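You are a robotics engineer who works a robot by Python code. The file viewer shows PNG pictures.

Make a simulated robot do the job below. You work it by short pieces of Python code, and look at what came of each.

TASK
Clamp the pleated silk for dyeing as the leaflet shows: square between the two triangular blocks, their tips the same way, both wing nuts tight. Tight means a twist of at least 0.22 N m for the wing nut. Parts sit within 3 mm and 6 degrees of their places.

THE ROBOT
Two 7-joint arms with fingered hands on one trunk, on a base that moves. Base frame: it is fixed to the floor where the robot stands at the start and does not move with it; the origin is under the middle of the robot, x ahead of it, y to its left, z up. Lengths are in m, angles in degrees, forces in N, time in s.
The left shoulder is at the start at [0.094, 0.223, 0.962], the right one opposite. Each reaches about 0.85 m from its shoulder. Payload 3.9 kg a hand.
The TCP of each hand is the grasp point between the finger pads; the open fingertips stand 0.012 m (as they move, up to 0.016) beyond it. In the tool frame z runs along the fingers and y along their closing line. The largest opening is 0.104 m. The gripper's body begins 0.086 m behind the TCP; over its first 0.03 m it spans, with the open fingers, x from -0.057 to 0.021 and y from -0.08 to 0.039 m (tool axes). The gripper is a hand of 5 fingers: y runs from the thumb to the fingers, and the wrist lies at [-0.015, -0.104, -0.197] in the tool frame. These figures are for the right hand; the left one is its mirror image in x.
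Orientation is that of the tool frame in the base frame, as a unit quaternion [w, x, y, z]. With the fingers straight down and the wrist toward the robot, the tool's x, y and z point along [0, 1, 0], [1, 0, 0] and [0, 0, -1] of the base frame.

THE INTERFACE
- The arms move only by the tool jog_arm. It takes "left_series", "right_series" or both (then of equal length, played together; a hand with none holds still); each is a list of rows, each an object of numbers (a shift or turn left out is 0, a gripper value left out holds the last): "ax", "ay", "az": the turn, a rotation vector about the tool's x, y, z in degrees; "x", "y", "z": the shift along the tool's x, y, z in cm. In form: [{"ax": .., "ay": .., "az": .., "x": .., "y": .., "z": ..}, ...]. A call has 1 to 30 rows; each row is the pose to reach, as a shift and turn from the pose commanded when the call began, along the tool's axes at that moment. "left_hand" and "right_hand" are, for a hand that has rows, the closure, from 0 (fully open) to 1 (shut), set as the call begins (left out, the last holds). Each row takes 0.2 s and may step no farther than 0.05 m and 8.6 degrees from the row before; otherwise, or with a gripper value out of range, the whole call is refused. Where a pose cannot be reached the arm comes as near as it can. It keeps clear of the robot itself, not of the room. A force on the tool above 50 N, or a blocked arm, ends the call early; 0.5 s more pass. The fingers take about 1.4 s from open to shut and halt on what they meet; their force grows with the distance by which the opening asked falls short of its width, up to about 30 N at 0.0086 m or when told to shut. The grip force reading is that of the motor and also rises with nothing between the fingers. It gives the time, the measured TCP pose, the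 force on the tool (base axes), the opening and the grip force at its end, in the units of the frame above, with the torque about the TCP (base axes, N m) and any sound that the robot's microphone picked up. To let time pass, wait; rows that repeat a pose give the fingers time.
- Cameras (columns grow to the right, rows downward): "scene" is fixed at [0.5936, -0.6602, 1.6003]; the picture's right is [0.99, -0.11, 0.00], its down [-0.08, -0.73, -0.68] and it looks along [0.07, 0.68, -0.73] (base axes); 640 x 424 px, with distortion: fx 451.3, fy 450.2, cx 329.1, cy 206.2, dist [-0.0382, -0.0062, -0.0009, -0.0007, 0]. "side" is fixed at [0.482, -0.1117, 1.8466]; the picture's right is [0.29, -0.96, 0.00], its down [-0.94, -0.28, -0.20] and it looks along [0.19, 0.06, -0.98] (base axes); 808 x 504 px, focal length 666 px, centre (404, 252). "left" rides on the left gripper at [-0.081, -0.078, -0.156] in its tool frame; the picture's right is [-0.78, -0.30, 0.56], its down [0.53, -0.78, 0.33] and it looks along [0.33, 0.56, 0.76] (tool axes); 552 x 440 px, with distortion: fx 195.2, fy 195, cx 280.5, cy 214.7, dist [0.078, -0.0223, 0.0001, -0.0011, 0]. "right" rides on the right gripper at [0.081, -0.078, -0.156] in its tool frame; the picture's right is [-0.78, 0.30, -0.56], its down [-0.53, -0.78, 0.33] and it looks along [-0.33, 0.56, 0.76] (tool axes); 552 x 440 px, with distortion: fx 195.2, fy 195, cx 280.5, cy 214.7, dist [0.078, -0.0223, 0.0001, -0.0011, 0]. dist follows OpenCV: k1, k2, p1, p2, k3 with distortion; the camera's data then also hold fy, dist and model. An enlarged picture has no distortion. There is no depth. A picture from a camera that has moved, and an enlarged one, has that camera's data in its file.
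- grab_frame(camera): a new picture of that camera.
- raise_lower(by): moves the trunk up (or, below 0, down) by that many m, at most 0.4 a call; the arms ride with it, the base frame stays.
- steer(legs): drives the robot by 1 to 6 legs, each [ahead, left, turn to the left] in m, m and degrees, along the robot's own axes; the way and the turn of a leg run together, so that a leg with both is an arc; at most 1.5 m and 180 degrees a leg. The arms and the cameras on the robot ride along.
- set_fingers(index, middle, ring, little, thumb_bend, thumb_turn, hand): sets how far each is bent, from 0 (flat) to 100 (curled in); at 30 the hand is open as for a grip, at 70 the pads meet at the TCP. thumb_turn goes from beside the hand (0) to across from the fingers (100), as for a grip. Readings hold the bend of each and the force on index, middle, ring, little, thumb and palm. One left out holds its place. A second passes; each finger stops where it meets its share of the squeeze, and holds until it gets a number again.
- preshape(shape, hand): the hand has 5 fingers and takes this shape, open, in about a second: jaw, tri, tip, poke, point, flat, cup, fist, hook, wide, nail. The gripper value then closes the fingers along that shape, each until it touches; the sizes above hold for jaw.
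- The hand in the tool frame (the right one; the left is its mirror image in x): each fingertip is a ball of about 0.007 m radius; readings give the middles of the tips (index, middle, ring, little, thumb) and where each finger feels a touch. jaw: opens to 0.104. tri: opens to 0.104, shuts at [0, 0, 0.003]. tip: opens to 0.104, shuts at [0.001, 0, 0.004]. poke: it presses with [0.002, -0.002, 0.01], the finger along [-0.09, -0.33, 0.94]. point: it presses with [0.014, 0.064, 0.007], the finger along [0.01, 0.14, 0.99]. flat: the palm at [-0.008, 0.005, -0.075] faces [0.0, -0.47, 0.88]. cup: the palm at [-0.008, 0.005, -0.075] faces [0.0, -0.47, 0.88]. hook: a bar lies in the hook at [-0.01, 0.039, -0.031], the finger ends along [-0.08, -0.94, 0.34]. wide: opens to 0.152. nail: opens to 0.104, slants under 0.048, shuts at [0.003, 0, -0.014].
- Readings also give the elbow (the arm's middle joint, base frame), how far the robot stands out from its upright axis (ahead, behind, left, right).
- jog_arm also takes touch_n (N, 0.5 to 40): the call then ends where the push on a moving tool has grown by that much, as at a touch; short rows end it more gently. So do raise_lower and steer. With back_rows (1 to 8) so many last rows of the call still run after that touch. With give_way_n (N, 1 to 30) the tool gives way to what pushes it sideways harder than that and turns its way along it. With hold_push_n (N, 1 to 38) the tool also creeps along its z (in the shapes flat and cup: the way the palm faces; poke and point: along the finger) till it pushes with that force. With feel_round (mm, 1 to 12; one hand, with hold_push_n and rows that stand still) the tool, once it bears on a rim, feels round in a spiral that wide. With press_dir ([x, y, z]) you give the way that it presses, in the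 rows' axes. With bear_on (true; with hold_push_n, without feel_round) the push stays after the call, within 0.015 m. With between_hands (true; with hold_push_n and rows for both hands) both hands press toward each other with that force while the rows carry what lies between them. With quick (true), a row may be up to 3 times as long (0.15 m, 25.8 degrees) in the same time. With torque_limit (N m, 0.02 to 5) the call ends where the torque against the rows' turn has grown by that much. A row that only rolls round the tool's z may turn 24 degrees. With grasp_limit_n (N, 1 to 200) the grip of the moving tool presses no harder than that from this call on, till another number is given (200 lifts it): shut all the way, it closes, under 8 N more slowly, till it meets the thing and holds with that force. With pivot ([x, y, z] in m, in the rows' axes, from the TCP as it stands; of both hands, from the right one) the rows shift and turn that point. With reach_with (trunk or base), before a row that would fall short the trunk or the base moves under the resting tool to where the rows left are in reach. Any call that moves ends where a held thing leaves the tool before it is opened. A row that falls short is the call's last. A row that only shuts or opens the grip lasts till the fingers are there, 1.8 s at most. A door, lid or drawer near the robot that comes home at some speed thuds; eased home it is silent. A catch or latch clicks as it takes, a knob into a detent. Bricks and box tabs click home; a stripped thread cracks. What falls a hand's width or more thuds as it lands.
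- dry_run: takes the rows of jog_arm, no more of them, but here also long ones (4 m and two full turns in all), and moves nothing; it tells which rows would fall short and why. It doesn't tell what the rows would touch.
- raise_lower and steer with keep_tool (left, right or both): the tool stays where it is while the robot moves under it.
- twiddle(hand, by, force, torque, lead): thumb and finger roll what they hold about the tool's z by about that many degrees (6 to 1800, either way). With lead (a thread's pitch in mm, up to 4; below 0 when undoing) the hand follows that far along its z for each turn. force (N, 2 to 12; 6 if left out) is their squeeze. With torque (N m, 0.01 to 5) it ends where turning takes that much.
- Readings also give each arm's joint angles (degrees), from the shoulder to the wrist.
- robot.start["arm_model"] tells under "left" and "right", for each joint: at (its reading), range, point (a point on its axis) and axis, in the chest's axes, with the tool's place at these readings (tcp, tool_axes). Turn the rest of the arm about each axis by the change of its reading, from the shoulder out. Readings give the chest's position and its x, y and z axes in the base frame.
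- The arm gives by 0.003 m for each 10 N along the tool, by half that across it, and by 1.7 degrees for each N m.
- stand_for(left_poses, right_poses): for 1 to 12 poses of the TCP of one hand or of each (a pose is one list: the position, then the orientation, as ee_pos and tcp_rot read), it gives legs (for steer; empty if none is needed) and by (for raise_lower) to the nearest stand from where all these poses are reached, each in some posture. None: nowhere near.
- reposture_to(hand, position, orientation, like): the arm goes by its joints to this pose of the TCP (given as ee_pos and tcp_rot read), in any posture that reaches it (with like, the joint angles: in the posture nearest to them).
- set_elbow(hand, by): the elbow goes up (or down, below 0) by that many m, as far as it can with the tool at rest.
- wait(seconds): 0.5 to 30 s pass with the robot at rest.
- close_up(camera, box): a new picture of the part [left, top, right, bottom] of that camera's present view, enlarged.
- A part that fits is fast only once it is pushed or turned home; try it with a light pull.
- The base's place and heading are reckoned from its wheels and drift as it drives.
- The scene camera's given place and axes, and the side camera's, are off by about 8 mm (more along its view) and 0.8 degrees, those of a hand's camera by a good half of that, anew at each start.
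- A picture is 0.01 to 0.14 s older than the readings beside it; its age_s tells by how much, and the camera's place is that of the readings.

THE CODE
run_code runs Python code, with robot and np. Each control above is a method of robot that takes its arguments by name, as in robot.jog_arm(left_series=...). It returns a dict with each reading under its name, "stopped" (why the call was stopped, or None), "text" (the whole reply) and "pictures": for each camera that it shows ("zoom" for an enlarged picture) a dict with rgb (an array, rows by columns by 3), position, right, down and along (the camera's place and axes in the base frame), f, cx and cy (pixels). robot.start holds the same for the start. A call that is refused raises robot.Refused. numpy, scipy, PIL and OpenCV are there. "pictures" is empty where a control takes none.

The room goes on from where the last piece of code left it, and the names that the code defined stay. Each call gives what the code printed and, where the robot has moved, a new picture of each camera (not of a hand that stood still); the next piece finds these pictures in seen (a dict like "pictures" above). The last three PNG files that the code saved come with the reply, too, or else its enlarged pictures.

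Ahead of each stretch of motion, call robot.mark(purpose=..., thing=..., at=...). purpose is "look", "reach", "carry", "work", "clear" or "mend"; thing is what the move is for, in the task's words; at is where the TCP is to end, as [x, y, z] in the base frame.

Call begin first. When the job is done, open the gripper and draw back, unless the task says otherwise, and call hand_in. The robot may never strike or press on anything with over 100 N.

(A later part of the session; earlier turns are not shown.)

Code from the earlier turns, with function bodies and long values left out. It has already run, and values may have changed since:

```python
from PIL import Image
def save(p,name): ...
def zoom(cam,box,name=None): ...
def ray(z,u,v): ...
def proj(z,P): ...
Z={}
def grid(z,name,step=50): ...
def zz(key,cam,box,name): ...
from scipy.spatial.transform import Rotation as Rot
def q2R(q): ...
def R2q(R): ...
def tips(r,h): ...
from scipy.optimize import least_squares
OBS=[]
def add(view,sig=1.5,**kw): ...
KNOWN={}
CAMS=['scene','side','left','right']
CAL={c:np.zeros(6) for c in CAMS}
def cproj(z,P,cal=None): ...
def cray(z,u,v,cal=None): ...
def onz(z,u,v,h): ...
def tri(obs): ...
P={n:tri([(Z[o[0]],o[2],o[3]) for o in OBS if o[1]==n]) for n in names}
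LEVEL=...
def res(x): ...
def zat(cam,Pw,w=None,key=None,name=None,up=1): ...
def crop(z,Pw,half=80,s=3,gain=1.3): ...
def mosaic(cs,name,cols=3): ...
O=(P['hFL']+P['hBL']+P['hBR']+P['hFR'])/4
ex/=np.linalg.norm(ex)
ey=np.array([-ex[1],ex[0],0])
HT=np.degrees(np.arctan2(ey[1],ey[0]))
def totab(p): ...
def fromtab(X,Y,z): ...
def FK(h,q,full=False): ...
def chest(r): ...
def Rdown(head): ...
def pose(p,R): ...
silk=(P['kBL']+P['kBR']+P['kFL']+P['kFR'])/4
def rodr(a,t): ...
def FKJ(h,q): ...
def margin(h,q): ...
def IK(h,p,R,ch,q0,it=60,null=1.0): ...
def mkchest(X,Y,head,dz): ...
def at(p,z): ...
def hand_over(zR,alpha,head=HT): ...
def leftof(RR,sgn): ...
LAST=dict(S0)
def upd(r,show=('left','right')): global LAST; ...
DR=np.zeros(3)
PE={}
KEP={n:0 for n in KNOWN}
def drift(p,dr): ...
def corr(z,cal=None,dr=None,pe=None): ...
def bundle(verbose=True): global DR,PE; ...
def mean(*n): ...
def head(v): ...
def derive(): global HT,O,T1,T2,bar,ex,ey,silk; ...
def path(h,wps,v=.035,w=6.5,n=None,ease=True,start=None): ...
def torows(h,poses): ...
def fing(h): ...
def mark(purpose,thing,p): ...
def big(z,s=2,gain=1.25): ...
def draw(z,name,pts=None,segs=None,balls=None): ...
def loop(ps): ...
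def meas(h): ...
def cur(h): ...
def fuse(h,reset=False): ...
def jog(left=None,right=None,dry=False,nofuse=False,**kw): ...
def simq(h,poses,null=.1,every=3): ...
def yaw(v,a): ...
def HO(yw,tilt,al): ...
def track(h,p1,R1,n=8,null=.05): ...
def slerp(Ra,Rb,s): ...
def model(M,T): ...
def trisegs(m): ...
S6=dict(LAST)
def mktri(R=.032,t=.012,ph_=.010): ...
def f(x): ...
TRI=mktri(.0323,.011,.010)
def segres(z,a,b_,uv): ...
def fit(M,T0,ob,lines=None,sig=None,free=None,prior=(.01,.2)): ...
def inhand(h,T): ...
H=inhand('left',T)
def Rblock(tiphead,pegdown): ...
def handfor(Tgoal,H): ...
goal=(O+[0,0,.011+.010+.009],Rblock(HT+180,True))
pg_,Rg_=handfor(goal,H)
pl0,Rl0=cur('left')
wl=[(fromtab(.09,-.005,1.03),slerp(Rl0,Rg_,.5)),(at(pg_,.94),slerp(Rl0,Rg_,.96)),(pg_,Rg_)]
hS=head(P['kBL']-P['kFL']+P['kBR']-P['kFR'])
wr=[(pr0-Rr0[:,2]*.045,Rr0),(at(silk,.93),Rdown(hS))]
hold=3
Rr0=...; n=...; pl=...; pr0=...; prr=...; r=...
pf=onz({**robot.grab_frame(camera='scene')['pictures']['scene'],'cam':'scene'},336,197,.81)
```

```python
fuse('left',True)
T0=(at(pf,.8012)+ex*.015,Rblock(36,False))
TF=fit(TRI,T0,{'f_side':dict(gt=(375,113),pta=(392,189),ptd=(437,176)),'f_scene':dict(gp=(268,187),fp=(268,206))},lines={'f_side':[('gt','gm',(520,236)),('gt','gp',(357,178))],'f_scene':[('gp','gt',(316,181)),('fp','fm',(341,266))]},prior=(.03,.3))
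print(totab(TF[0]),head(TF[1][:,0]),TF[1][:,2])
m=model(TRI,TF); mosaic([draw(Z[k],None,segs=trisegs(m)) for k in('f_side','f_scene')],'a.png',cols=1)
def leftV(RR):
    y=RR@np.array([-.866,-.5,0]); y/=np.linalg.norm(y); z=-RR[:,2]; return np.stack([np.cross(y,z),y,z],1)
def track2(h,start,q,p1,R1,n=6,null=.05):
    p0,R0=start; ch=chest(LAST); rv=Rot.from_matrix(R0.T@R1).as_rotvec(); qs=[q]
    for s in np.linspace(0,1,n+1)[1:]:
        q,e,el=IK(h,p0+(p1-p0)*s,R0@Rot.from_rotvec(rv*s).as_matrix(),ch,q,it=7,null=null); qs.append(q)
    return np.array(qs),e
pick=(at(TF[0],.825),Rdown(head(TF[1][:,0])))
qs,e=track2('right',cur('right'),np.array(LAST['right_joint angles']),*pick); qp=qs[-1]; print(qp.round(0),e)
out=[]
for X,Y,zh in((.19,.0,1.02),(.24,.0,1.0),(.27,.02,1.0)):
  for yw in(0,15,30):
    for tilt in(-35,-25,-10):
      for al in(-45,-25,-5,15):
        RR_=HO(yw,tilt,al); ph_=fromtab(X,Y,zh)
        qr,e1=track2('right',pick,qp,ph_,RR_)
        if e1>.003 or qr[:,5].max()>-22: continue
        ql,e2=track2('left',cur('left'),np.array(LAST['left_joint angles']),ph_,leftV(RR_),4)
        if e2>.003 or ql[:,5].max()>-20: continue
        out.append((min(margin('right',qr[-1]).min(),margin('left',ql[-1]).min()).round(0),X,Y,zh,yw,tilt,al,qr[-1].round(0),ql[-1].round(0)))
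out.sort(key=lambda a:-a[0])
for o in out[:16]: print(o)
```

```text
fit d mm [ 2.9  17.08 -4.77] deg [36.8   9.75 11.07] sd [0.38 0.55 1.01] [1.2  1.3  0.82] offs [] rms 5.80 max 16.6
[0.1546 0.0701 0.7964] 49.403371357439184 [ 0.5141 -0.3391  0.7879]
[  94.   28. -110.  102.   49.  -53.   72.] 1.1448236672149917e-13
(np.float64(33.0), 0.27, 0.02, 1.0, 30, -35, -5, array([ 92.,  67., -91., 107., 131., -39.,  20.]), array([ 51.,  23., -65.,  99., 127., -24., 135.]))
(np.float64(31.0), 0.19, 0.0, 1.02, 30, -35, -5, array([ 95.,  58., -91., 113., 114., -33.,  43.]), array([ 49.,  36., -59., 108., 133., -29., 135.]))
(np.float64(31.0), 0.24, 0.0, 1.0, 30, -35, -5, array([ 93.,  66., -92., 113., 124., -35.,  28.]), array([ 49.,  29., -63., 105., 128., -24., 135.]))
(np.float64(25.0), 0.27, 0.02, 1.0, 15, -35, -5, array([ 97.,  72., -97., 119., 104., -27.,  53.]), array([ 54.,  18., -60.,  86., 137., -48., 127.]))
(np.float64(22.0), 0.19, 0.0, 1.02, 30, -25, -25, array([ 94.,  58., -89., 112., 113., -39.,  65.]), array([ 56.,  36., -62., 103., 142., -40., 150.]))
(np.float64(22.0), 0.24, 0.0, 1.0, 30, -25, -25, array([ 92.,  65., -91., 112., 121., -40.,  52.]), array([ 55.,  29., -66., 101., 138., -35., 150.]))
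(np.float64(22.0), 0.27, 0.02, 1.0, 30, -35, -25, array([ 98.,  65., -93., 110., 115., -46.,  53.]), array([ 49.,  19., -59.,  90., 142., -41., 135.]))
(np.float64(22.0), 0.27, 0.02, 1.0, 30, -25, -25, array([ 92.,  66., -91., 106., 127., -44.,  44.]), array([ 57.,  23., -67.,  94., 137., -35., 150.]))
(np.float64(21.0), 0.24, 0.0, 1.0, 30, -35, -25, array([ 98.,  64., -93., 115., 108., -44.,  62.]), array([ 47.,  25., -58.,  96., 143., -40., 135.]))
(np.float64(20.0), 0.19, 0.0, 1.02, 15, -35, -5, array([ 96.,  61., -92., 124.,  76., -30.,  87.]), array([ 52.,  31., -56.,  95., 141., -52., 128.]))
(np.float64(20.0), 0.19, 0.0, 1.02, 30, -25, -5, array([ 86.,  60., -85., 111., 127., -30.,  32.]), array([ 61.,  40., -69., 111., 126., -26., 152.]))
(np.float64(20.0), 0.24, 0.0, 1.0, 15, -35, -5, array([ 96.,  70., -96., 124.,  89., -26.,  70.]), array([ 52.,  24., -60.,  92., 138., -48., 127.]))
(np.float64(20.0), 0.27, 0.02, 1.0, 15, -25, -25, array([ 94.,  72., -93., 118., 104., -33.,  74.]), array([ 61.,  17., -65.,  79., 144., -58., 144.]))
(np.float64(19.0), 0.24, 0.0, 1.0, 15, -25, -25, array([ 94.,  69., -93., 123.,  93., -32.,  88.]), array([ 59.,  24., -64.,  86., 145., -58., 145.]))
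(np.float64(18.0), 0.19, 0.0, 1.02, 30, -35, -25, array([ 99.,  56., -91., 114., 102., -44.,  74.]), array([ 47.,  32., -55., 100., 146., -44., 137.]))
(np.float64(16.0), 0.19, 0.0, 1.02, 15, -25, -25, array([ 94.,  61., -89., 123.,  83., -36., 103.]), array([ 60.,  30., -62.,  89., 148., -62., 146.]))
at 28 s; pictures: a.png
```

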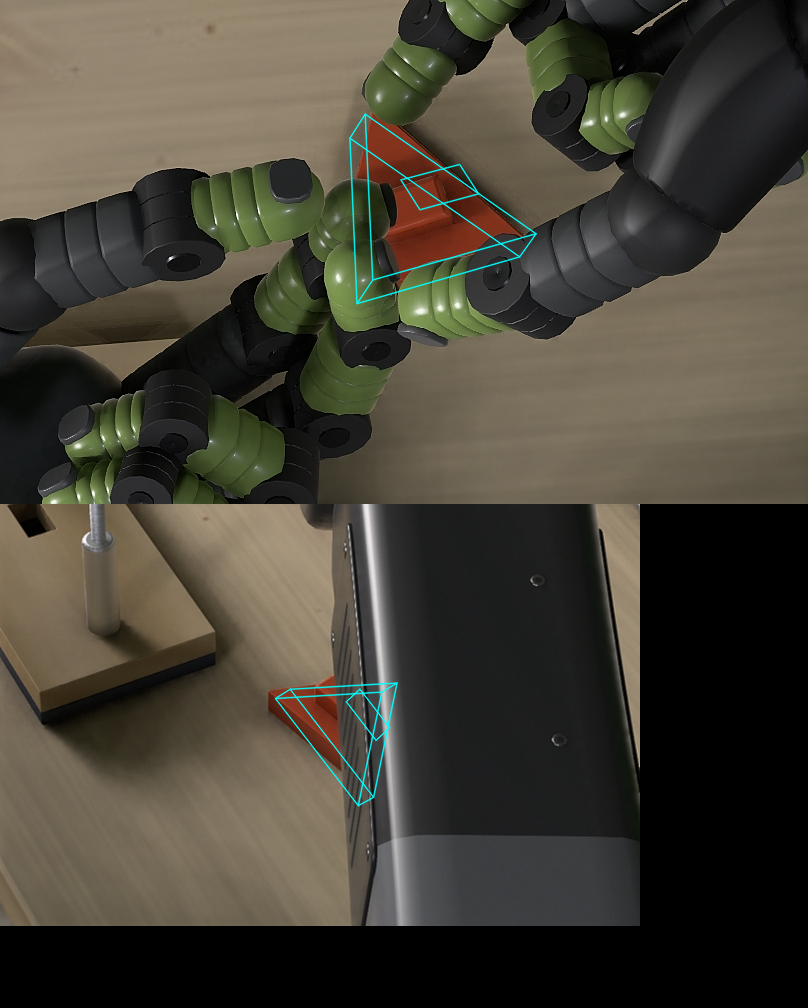

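```python
def fitflat(M,T0,ob,lines=None,sig=None,zsig=.002,free=None):
    return fit(M,T0,ob,lines,sig,free,prior=(np.array([.03,.03,zsig]),np.array([1e-4,1e-4,.5])))
TF=fitflat(TRI,T0,{'f_side':dict(gt=(375,113)),'f_scene':dict(gp=(268,187),fp=(268,206))},lines={'f_side':[('gt','gm',(520,236))],'f_scene':[('gp','gt',(316,181)),('fp','fm',(341,266))]})
print(totab(TF[0]),head(TF[1][:,0]))
m=model(TRI,TF); mosaic([draw(Z[k],None,segs=trisegs(m)) for k in('f_side','f_scene')],'a.png',cols=1)
hF=head(TF[1][:,0])
RR=HO(28,-33,-15); RL=leftV(RR); ph=fromtab(.22,0.01,1.06)
pl0,Rl0=cur('left'); pr0,Rr0=cur('right')
wait_=fromtab(.01,-.02,1.05)
pl=path('left',[(pl0-Rl0[:,2]*.04,Rl0),(wait_,slerp(Rl0,RL,.7))],v=.035)
prr=path('right',[(pr0-Rr0[:,2]*.025,slerp(Rr0,Rdown(hF),.05)),(at(TF[0],.93)+.02*ex-.02*ey,slerp(Rr0,Rdown(hF),.85)),(at(TF[0],.862),Rdown(hF))],v=.03,w=7)
n=len(prr); pl=pl+[pl[-1]]*(n-len(pl)); print(n)
simq('left',pl,.05,every=6); simq('right',prr,.05,every=4)
for (a,Ra),(b_,Rb) in list(zip(prr,pl)):
    print(totab(a).round(3),'Rcam',totab(a+Ra@[.081,-.078,-.156]).round(2),'L',totab(b_).round(3),'Lcam',totab(b_+Rb@[-.081,-.078,-.156]).round(2),'Lwrist',totab(b_+Rb@[.015,-.104,-.197]).round(2),'Lkn',totab(b_+Rb@[.05,.06,-.04]).round(2))
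jog(left=pl,right=prr,dry=True);
```

```text
fit d mm [ 2.94 14.52 -0.51] deg [-0.    0.   -0.38] sd [0.39 0.64 0.97] [0.01 0.01 0.68] offs [] rms 0.75 max 1.8
[0.157  0.0692 0.8007] 35.62459811253506
14
   left 0 [ 60.  43. -60. 108. 133. -41. 140.] 0.0 elbow [-0.28 -0.25  0.99]
   left 6 [ 45.  57. -43. 103. 154. -60. 131.] 0.0 elbow [-0.33 -0.34  0.99]
   left 12 [ 42.  56. -39. 103. 151. -61. 133.] 0.0 elbow [-0.32 -0.34  0.98]
   left 13 [ 42.  55. -38. 103. 150. -62. 133.] 0.0 elbow [-0.32 -0.34  0.98]
   right 0 [100.  59. -87. 116. 102. -43.  87.] 0.0 elbow [ 0.65 -0.18  1.15]
   right 4 [106.  53. -90. 113.  91. -55.  81.] 0.0 elbow [ 0.62 -0.15  1.17]
   right 8 [106.  40. -99. 113.  70. -62.  83.] 0.0 elbow [ 0.56 -0.11  1.18]
   right 12 [ 100.   26. -108.  105.   52.  -65.   85.] 0.0 elbow [ 0.49 -0.08  1.15]
   right 13 [  99.   25. -108.  104.   51.  -65.   85.] 0.0 elbow [ 0.48 -0.07  1.15]
[0.199 0.015 1.064] Rcam [0.3  0.02 1.23] L [ 0.154 -0.001  1.048] Lcam [-0.03  0.05  1.01] Lwrist [-0.07 -0.04  1.05] Lkn [ 0.16 -0.08  1.  ]
[0.211 0.021 1.069] Rcam [0.3  0.02 1.24] L [ 0.131 -0.009  1.038] Lcam [-0.05  0.04  1.  ] Lwrist [-0.09 -0.05  1.04] Lkn [ 0.14 -0.08  0.99]
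[0.21  0.025 1.062] Rcam [0.28 0.01 1.24] L [ 0.1   -0.015  1.038] Lcam [-0.08  0.03  0.99] Lwrist [-0.12 -0.06  1.04] Lkn [ 0.11 -0.09  0.99]
[0.208 0.028 1.05 ] Rcam [0.26 0.01 1.23] L [ 0.07  -0.019  1.04 ] Lcam [-0.11  0.03  0.99] Lwrist [-0.15 -0.06  1.03] Lkn [ 0.08 -0.1   1.  ]
[0.205 0.031 1.036] Rcam [0.24 0.   1.22] L [ 0.039 -0.021  1.044] Lcam [-0.14  0.02  0.98] Lwrist [-0.18 -0.06  1.03] Lkn [ 0.05 -0.1   1.01]
[0.201 0.033 1.02 ] Rcam [ 0.22 -0.    1.21] L [ 0.019 -0.02   1.048] Lcam [-0.15  0.02  0.98] Lwrist [-0.2  -0.06  1.02] Lkn [ 0.03 -0.1   1.01]
[0.196 0.036 1.003] Rcam [ 0.2  -0.01  1.19] L [ 0.01 -0.02  1.05] Lcam [-0.16  0.02  0.98] Lwrist [-0.21 -0.06  1.02] Lkn [ 0.02 -0.1   1.02]
[0.191 0.039 0.983] Rcam [ 0.18 -0.02  1.17] L [ 0.01 -0.02  1.05] Lcam [-0.16  0.02  0.98] Lwrist [-0.21 -0.06  1.02] Lkn [ 0.02 -0.1   1.02]
[0.185 0.043 0.961] Rcam [ 0.16 -0.02  1.14] L [ 0.01 -0.02  1.05] Lcam [-0.16  0.02  0.98] Lwrist [-0.21 -0.06  1.02] Lkn [ 0.02 -0.1   1.02]
[0.179 0.048 0.936] Rcam [ 0.14 -0.03  1.11] L [ 0.01 -0.02  1.05] Lcam [-0.16  0.02  0.98] Lwrist [-0.21 -0.06  1.02] Lkn [ 0.02 -0.1   1.02]
[0.172 0.054 0.911] Rcam [ 0.12 -0.03  1.08] L [ 0.01 -0.02  1.05] Lcam [-0.16  0.02  0.98] Lwrist [-0.21 -0.06  1.02] Lkn [ 0.02 -0.1   1.02]
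[0.164 0.062 0.886] Rcam [ 0.11 -0.03  1.05] L [ 0.01 -0.02  1.05] Lcam [-0.16  0.02  0.98] Lwrist [-0.21 -0.06  1.02] Lkn [ 0.02 -0.1   1.02]
[0.159 0.067 0.87 ] Rcam [ 0.1  -0.03  1.03] L [ 0.01 -0.02  1.05] Lcam [-0.16  0.02  0.98] Lwrist [-0.21 -0.06  1.02] Lkn [ 0.02 -0.1   1.02]
[0.157 0.069 0.862] Rcam [ 0.1  -0.03  1.02] L [ 0.01 -0.02  1.05] Lcam [-0.16  0.02  0.98] Lwrist [-0.21 -0.06  1.02] Lkn [ 0.02 -0.1   1.02]
every row is in reach
left fingertips at the last pose, as now bent (base frame): [[0.559, 0.195, 1.042], [0.546, 0.191, 1.053], [0.498, 0.229, 1.04], [0.486, 0.231, 1.043], [0.554, 0.207, 1.06]]
right fingertips at the last pose, as now bent (base frame): [[0.711, 0.113, 0.858], [0.69, 0.087, 0.91], [0.697, 0.072, 0.918], [0.702, 0.063, 0.924], [0.664, 0.08, 0.859]]
at 28 s; pictures: scene, left, side, a.png
```

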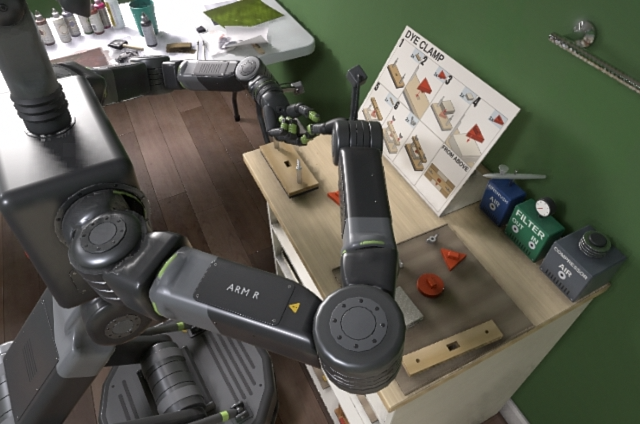

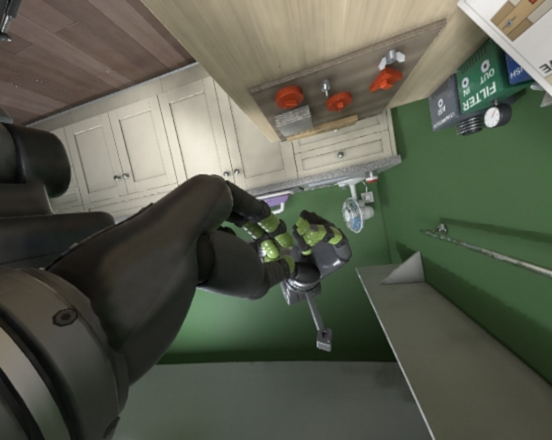

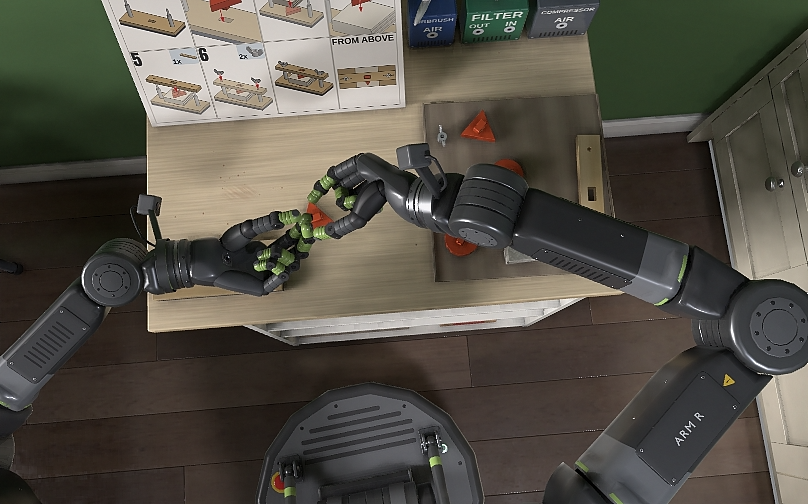

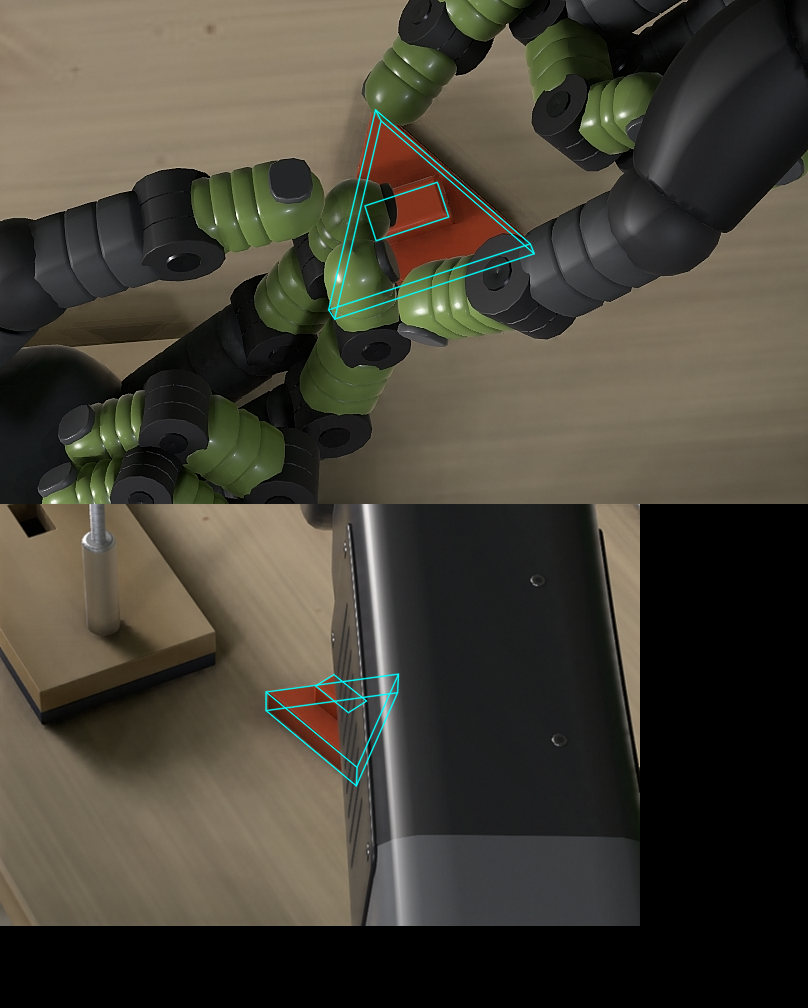

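```python
prr=path('right',[(pr0-Rr0[:,2]*.025,slerp(Rr0,Rdown(hF),.05)),(at(TF[0],.93)+.02*ex-.02*ey,slerp(Rr0,Rdown(hF),.85)),(at(TF[0],.852),Rdown(hF))],v=.03,w=7,n=len(pl))
mark('mend','lower triangular block',at(TF[0],.824))
r=jog(left=pl,right=prr,left_hand=0.35,right_hand=0.72); fing('right')
Z['r7']=big(zat('right',TF[0]+[0,0,.02])); Z['s7']=zat('scene',TF[0]+[0,0,.03]); m=model(TRI,TF)
bl=tips(LAST,'right')[[0,4]]
draw(Z['r7'],'a.png',pts=list(m.values()),balls=bl); draw(big(Z['s7']),'b.png',pts=list(m.values()),balls=bl)
print({k:cproj(Z['r7'],m[k]).round(0).tolist() for k in m})
```

```text
t 32.1 stopped: None
  left p [0.5504, 0.2015, 1.0494] head -100.6 z [ 0.616 -0.588  0.524] F [0.2, -0.2, -0.2] T [0.01, 0.01, 0.01] gap 0.0664 grip 0.1 q [40.7, 55.0, -36.6, 104.0, 149.2, -61.6, 134.3]
  right p [0.6873, 0.0985, 0.852] head 35.3 z [ 0.003  0.001 -1.   ] F [-0.6, -0.3, -0.5] T [0.02, 0.0, 0.02] gap 0.0283 grip 0.0 q [99.0, 25.1, -109.6, 105.0, 49.9, -64.9, 87.1]
    left meas-cmd mm [-0.9  0.4 -0.6] deg [-0.13  0.45  0.26]
    right meas-cmd mm [-0.9  1.5  0. ] deg [-0.15 -0.05  0.29]
   ["left joints allow a turn about the tool's z of: [70.0, -50.0]", "right joints allow a turn about the tool's z of: [130.0, -40.0]"]
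right tips [[0.0001, 0.0208, 0.0043], [-0.0089, -0.004, -0.0472], [-0.0247, -0.0073, -0.0553], [-0.036, -0.0083, -0.062], [0.0013, -0.0228, 0.0031]] bend [58.0, 93.0, 95.0, 96.0, 58.0, 100.0] forces [0.0, 0.0, 0.0, 0.0, 0.0, 0.1]
{'ft': [560.0, 212.0], 'gt': [612.0, 186.0], 'fp': [142.0, 501.0], 'gp': [186.0, 481.0], 'fm': [622.0, 753.0], 'gm': [680.0, 744.0], 'pba': [434.0, 355.0], 'pta': [487.0, 348.0], 'pbb': [615.0, 460.0], 'ptb': [656.0, 446.0], 'pbc': [575.0, 570.0], 'ptc': [623.0, 541.0], 'pbd': [387.0, 466.0], 'ptd': [448.0, 443.0]}
at 32 s; pictures: scene, right, left, side, a.png, b.png
```

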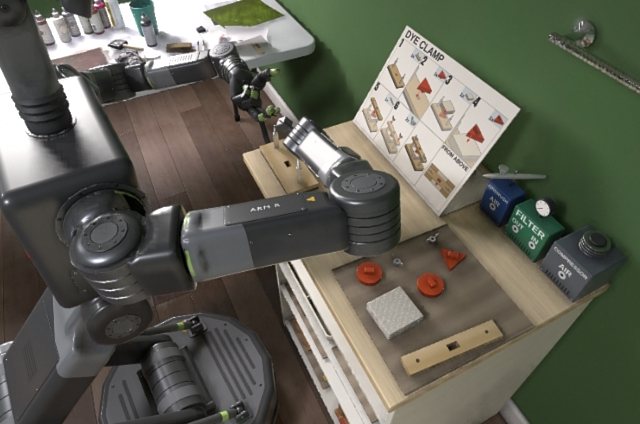

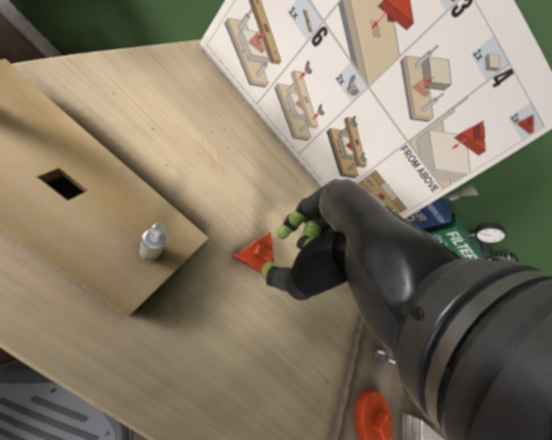

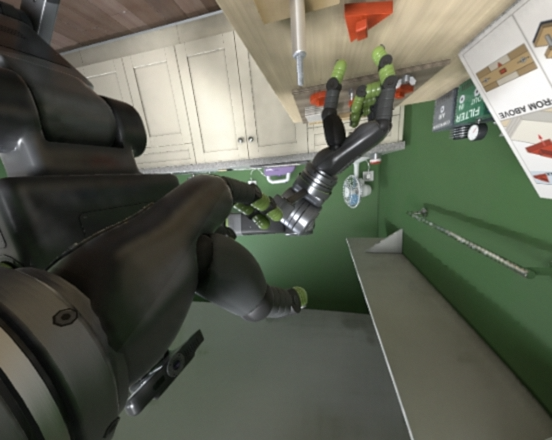

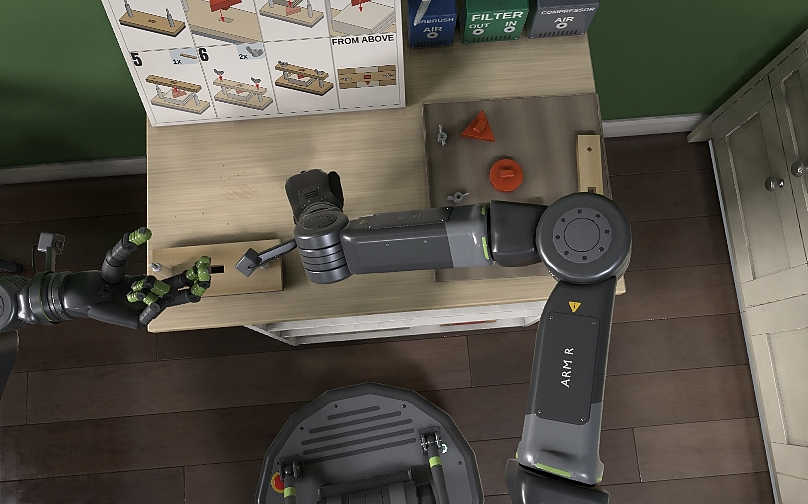

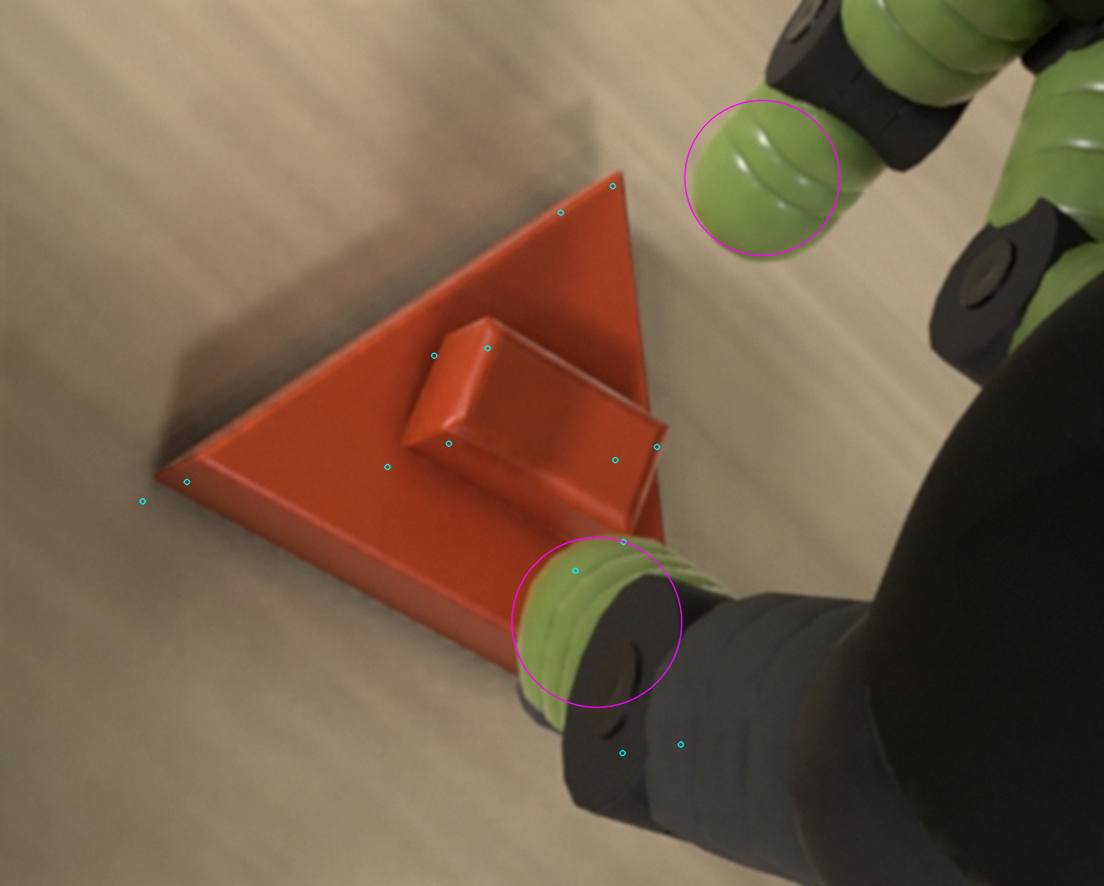

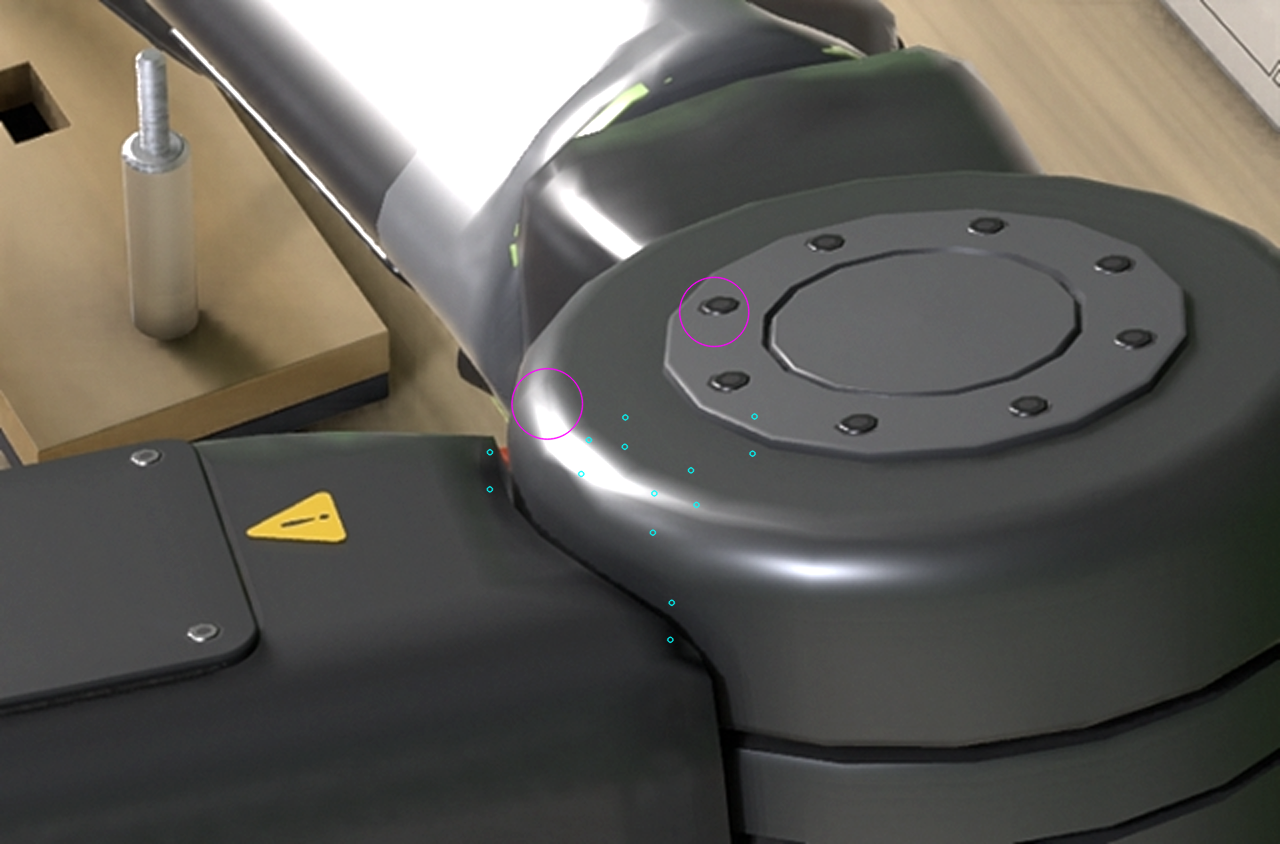

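```python
S7=dict(LAST)
Z['l7']=big(zat('left',TF[0]+[0,0,.025],w=130)); draw(Z['l7'],'a.png',pts=[m[k] for k in('gt','ft','gp','fp','gm')],balls=bl)
Z['r7_b']=big(zoom('right',[0,130,230,330])); Z['r7_b']['cam']='right'; draw(Z['r7_b'],'b.png',pts=[P[k] for k in('bBR','bFR','hFL','hBL','hBR','hFR','tipR')])
print({k:cproj(Z['l7'],m[k]).round(0).tolist() for k in ('gt','ft','gp','fp','gm')},cproj(Z['l7'],bl),cproj(Z['l7'],P['tipR']))
print({k:cproj(Z['r7_b'],P[k]).round(0).tolist() for k in('bBR','bFR','hFL','hBL','hBR','hFR','tipR')})
```

```text
{'gt': [799.0, 116.0], 'ft': [801.0, 20.0], 'gp': [400.0, 137.0], 'fp': [398.0, 41.0], 'gm': [459.0, 348.0]} [[702.9771 436.6438]
 [389.5966 536.2545]] [ 53.7548 671.3346]
{'bBR': [925.0, 484.0], 'bFR': [582.0, 828.0], 'hFL': [206.0, 219.0], 'hBL': [299.0, 181.0], 'hBR': [416.0, 279.0], 'hFR': [334.0, 323.0], 'tipR': [707.0, 431.0]}
at 32 s; pictures: a.png, b.png
```

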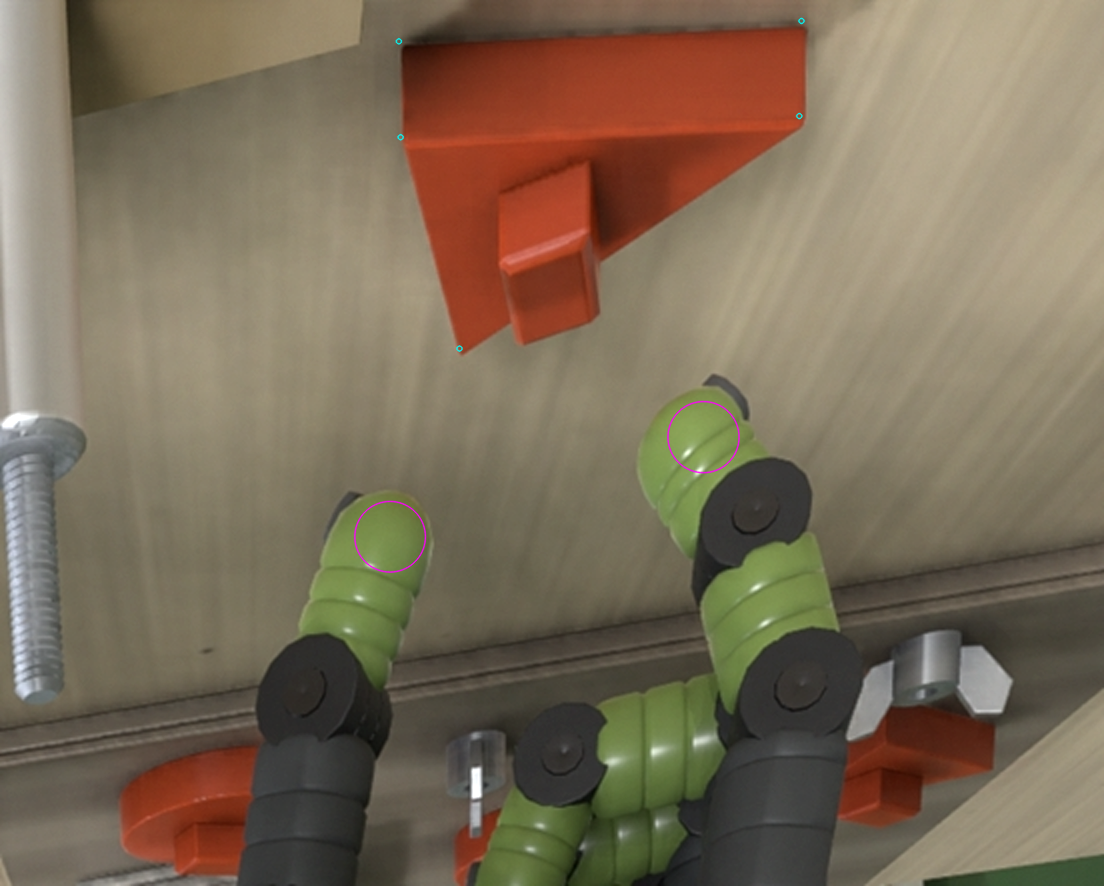

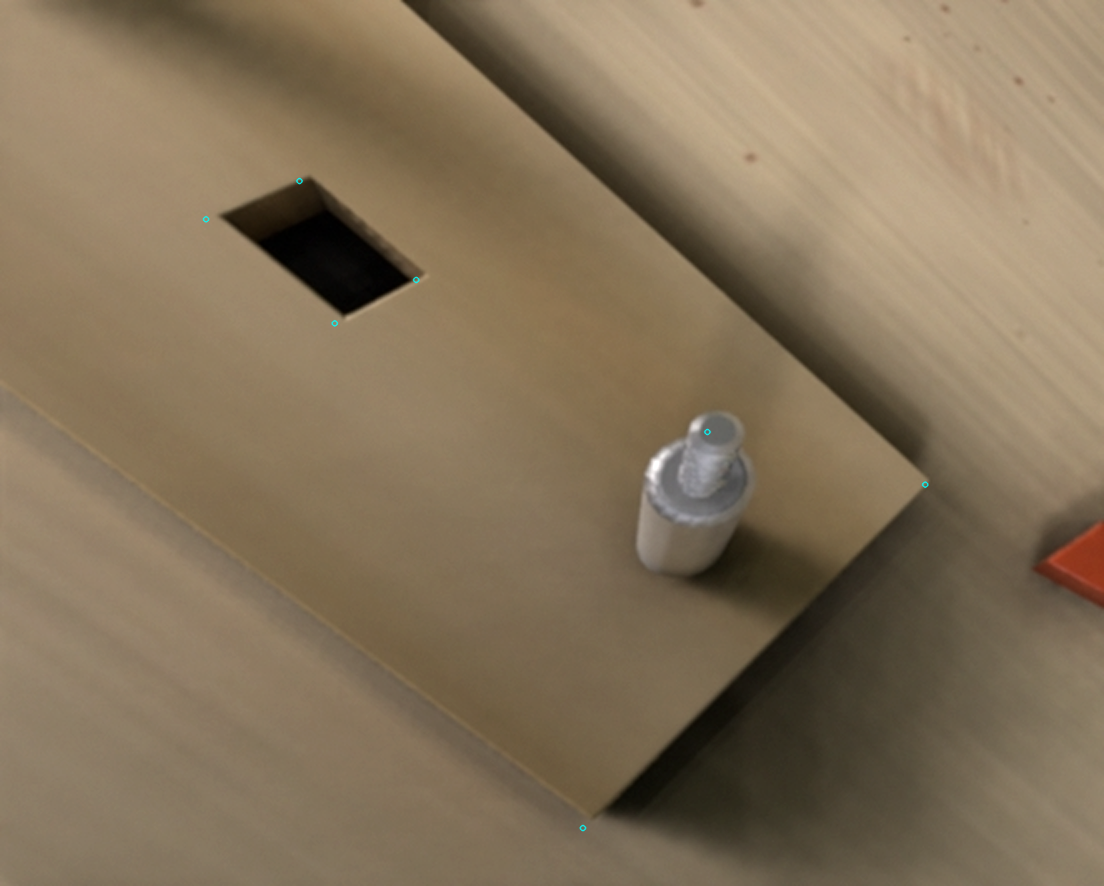

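```python
import inspect
src=open('/dev/null').read()
PESIG=[.0007,np.radians(.12)]
def bundle(verbose=True):
    global DR,PE
    cnt={}
    for o in OBS: cnt.setdefault(o[1],set()).add(o[0])
    names=sorted(n for n in cnt if n not in KNOWN and len(cnt[n])>1)
    for n in names:
        if n not in P: P[n]=tri([(Z[o[0]],o[2],o[3]) for o in OBS if o[1]==n])
    obs=[o for o in OBS if o[1] in KNOWN or o[1] in names]
    views=sorted({o[0] for o in obs}); grps=sorted({Z[v]['grp'] for v in views if 'grp' in Z[v]}); n0=27+6*len(grps)
    def res(x):
        cal={c:x[6*i:6*i+6] for i,c in enumerate(CAMS)}; dr=x[24:27]; pe={g:x[27+6*i:33+6*i] for i,g in enumerate(grps)}
        pts={n:x[n0+3*i:n0+3+3*i] for i,n in enumerate(names)}
        for n in KNOWN: pts[n]=drift(KNOWN[n],dr)[0] if KEP.get(n,1)==0 else KNOWN[n]
        pr={v:corr(Z[v],cal,dr,pe) for v in views}; pr0={v:corr(Z[v],cal,dr,{}) for v in views}; r=[]
        for v,n,u,w,s in obs:
            z=Z[v]; p,R=(pr0 if n in KNOWN else pr)[v]; q=(pts[n]-p)@R; r+=[(z['cx']+z['f']*q[0]/q[2]-u)/s,(z['cy']+z['f']*q[1]/q[2]-w)/s]
        for c in CAMS:
            k=1 if c in('scene','side') else .6
            r+=list(cal[c][:3]/(np.array([.005,.005,.009])*k))+list(cal[c][3:]/(np.radians(.6)*k))
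        r+=list(dr/[.01,.01,.02])
        for g in grps: r+=list(pe[g][:3]/PESIG[0])+list(pe[g][3:]/PESIG[1])
        for g in LEVEL:
            zs=np.array([pts[n][2] for n in g if n in pts]); r+=list((zs-zs.mean())/.0002)
        return np.array(r)
    x0=np.concatenate([CAL[c] for c in CAMS]+[DR]+[PE.get(g,np.zeros(6)) for g in grps]+[P[n] for n in names])
    sol=least_squares(res,x0,loss='soft_l1',x_scale=0.001,max_nfev=25); x=sol.x
    for i,c in enumerate(CAMS): CAL[c]=x[6*i:6*i+6]; print(c,(CAL[c][:3]*1000).round(1),np.degrees(CAL[c][3:]).round(2))
    DR=x[24:27]; print('drift',DR[:2]*1000,np.degrees(DR[2]))
    PE={g:x[27+6*i:33+6*i] for i,g in enumerate(grps)}
    for g in grps: print(' ',g,(PE[g][:3]*1000).round(2),np.degrees(PE[g][3:]).round(2))
    for i,n in enumerate(names): P[n]=x[n0+3*i:n0+3+3*i]
    rr=res(x)
    for i,o in enumerate(obs):
        if np.abs(rr[2*i:2*i+2]).max()>1.6: print(o,rr[2*i:2*i+2].round(1))
    print('rms',np.sqrt(np.mean(rr[:2*len(obs)]**2)))
Z['r7']['grp']=Z['r7_b']['grp']='R7'; Z['l7']['grp']='L7'
add('r7_b',2,bBR=(927,478),bFR=(594,819),hFL=(219,216),hBL=(311,177),hBR=(428,275),hFR=(345,319),tipR=(716,430))
add('l7',2.5,tipR=(39,694),Fgt=(804,124),Fft=(805,28),Fgp=(404,143),Ffp=(403,46),Fgm=(463,355),N1=(930,691))
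add('r7',3,Fgt=(621,172),Fgp=(200,458),Ffp=(153,476)); add('f_side',2,Fgt=(375,113)); add('f_scene',1.5,Fgp=(268,187),Ffp=(268,206))
KNOWN['R7i'],KNOWN['R7t']=bl; add('r7',7,R7i=(767,184)); add('r7',9,R7t=(618,636))
tl6=tips(S6,'left'); KNOWN['L6i'],KNOWN['L6m'],KNOWN['L6t']=tl6[[0,1,4]]
add('h_side',4,L6t=(119,224),L6i=(389,365),L6m=(398,427)); add('h_scene',3,L6t=(259,64),L6m=(236,306),L6i=(274,307)); add('h_left',8,L6m=(150,112),L6i=(305,5))
LEVEL.append(['Fgt','Fgp'])
bundle(); derive(); print({k:P[k] for k in('Fgt','Fgp','Ffp','botBR','shR')})
zb=zat('left',P['tipR']-[0,0,.012]); cb=crop(zb,P['tipR']-[0,0,.012],140,3); Image.fromarray(cb['rgb']).save('a.png')
im=np.asarray(zb['rgb']).astype(float).mean(2); zs=np.linspace(.003,.021,361)
from scipy.ndimage import map_coordinates, gaussian_filter1d
prof=0
for off in np.linspace(-.0015,.0015,7):
    uv=cproj(zb,np.array([P['tipR']-[0,0,z_]+ey*off for z_ in zs])); prof=prof+map_coordinates(im,[uv[:,1],uv[:,0]],order=1)
prof=prof-gaussian_filter1d(prof,30)
ps_=np.linspace(.0007,.0025,181); A=[abs(np.sum(prof*np.exp(2j*np.pi*zs/p))) for p in ps_]; print('pitch',ps_[int(np.argmax(A))])
```

```text
scene [-1.5  2.2 -5.2] [ 0.06 -0.44 -0.9 ]
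side [-1.6  3.6  4. ] [ 0.08  0.22 -0.07]
left [1.6 0.8 4.2] [ 0.23 -0.02  0.78]
right [ 1.6 -0.5 -9.1] [-0.29 -0.28  0.03]
drift [-3.7887  1.1446] -0.0021075148561316135
  L0 [0.27 0.28 0.07] [-0.02  0.07  0.1 ]
  L3 [-0.35 -0.03 -0.11] [ 0.01 -0.05  0.  ]
  L7 [ 0.84 -0.49 -0.02] [ 0.06  0.02 -0.05]
  R0 [-0.07 -0.08 -0.08] [ 0.05 -0.02 -0.01]
  R2 [0.03 0.09 0.03] [-0.04  0.01  0.03]
  R3 [ 0.46 -0.2  -0.39] [ 0.04  0.02 -0.07]
  R4 [-0.19 -0.35  0.37] [ 0.01 -0.    0.09]
  R7 [-0.14  0.23 -0.66] [-0.04 -0.03 -0.03]
('r_f', 'Rr', 356, 109, 3) [-1.6  1.3]
('r2_bar', 'rFL', 262, 296, 1.5) [-2.1  1. ]
('r3_silk', 'kBL', 252, 253, 1.5) [1.8 0.6]
('f_side', 'Fgt', 375, 113, 2) [ 0.2 -3. ]
('r7', 'R7t', 618, 636, 9) [-1.9 -1.2]
rms 0.5325688820231511
O [0.5668 0.2185 0.8197] HT 21.503553469003048 tips [0.5394 0.2884 0.8922] [0.5943 0.1489 0.8922] 0.1498900393231022 21.50174762309726
T1 [ 0.9126 -0.1117  0.8176] 66.53516343814887 T2 [ 0.9367 -0.2072  0.8176] 58.80803135075428 silk [ 0.7605 -0.233   0.8286] bar [ 0.8556 -0.313   0.8194] 16.644379932326512 N [ 0.8809 -0.0569  0.8162] [ 0.79   -0.1097  0.8162]
{'Fgt': array([0.7158, 0.1169, 0.8112]), 'Fgp': array([0.6602, 0.1118, 0.8112]), 'Ffp': array([0.6601, 0.112 , 0.8001]), 'botBR': array([0.6405, 0.1404, 0.8009]), 'shR': array([0.5941, 0.149 , 0.8672])}
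pitch 0.00101
at 32 s; pictures: a.png
```

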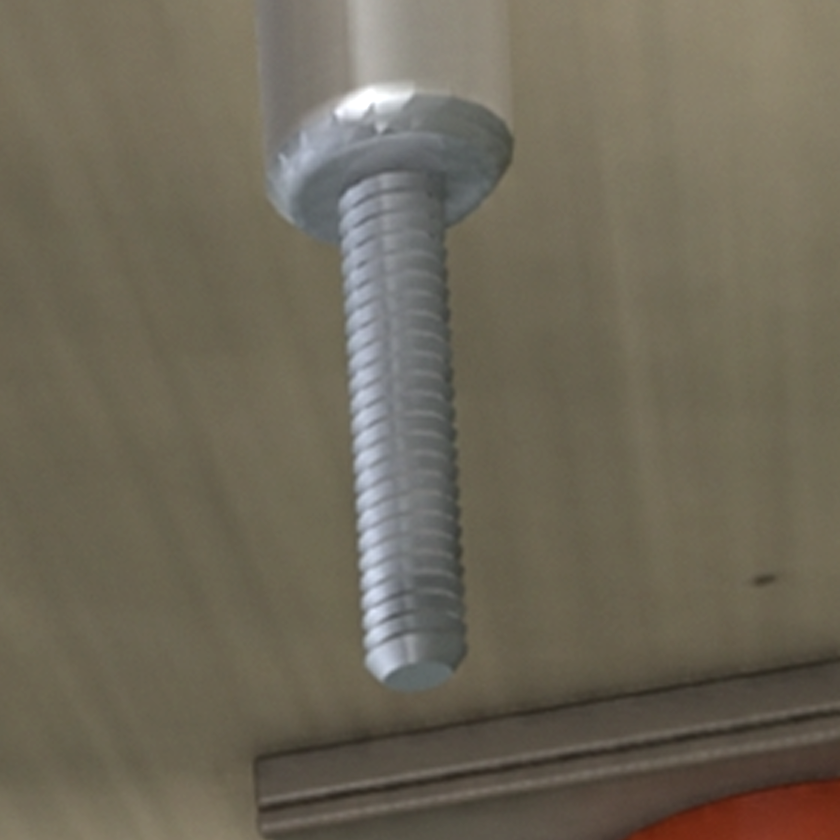

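```python
TF=fitflat(TRI,TF,{'r7':dict(gt=(621,172),gp=(200,458),fp=(153,476),pbd=(403,443),pba=(441,337)),'l7':dict(gt=(804,124),ft=(805,28),gp=(404,143),fp=(403,46),gm=(463,355),pba=(589,162),pbd=(498,194))},sig={'r7':3,'l7':3})
hF=head(TF[1][:,0]); print(TF[0],hF,'cmd',cur('right')[0],'meas',meas('right')[0])
Rg=Rdown(hF); g=TF[0]+[0,0,.011+.0125]+Rg[:,1]*.0010-Rg[:,0]*.0003
r=jog(right=path('right',[(g,Rg)],v=.014))
r=jog(right=[cur('right')],right_hand=1.0,grasp_limit_n=10); fing('right'); print(r.get('right_touch'))
Z['l8']=big(zat('left',TF[0]+[0,0,.025],w=100)); m=model(TRI,TF); bl=tips(LAST,'right')[[0,4]]
draw(Z['l8'],'a.png',pts=[m[k] for k in('gt','ft','gp','fp','gm')],balls=bl)
```

```text
fit d mm [ 1.27  1.27 -0.24] deg [ 0.   -0.   -0.36] sd [0.14 0.14 0.16] [0.01 0.01 0.26] offs [] rms 0.77 max 2.4
[0.6894 0.0983 0.8004] 35.268143525465646 cmd [0.6877 0.0978 0.852 ] meas [0.6873 0.0985 0.852 ]
t 33.6 stopped: None
  right p [0.6908, 0.0983, 0.8236] head 35.3 z [ 0.003  0.001 -1.   ] F [0.2, 0.2, 1.0] T [0.02, -0.03, 0.0] gap 0.0283 grip 0.1 q [95.6, 24.7, -110.5, 103.0, 46.4, -63.4, 87.9]
    right meas-cmd mm [ 0.4 -0.4 -0.3] deg [-0.15 -0.05 -0.06]
   ["right joints allow a turn about the tool's z of: [60.0, -40.0]"]
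t 34.9 stopped: None
  right p [0.6906, 0.0982, 0.8233] head 35.3 z [ 0.003  0.001 -1.   ] F [0.0, -0.7, 0.5] T [-0.01, -0.02, 0.01] gap 0.0092 grip 9.8 q [95.6, 24.7, -110.6, 103.1, 46.4, -63.3, 87.9]
    right meas-cmd mm [ 0.  -0.3 -0.5] deg [-0.1  -0.03 -0.04]
   ["right joints allow a turn about the tool's z of: [60.0, -40.0]"]
right tips [[0.001, 0.0072, 0.0045], [-0.0089, -0.0038, -0.0497], [-0.0253, -0.0076, -0.0567], [-0.0358, -0.0085, -0.0635], [-0.0006, -0.0147, 0.0036]] bend [69.0, 94.0, 96.0, 97.0, 64.0, 100.0] forces [7.1, 0.1, 0.0, 0.1, 6.2, 0.1]
[[0.0025, 0.0034, 0.0063], None, None, None, [-0.0008, -0.0092, 0.0025]]
at 35 s; pictures: scene, right, side, a.png
```

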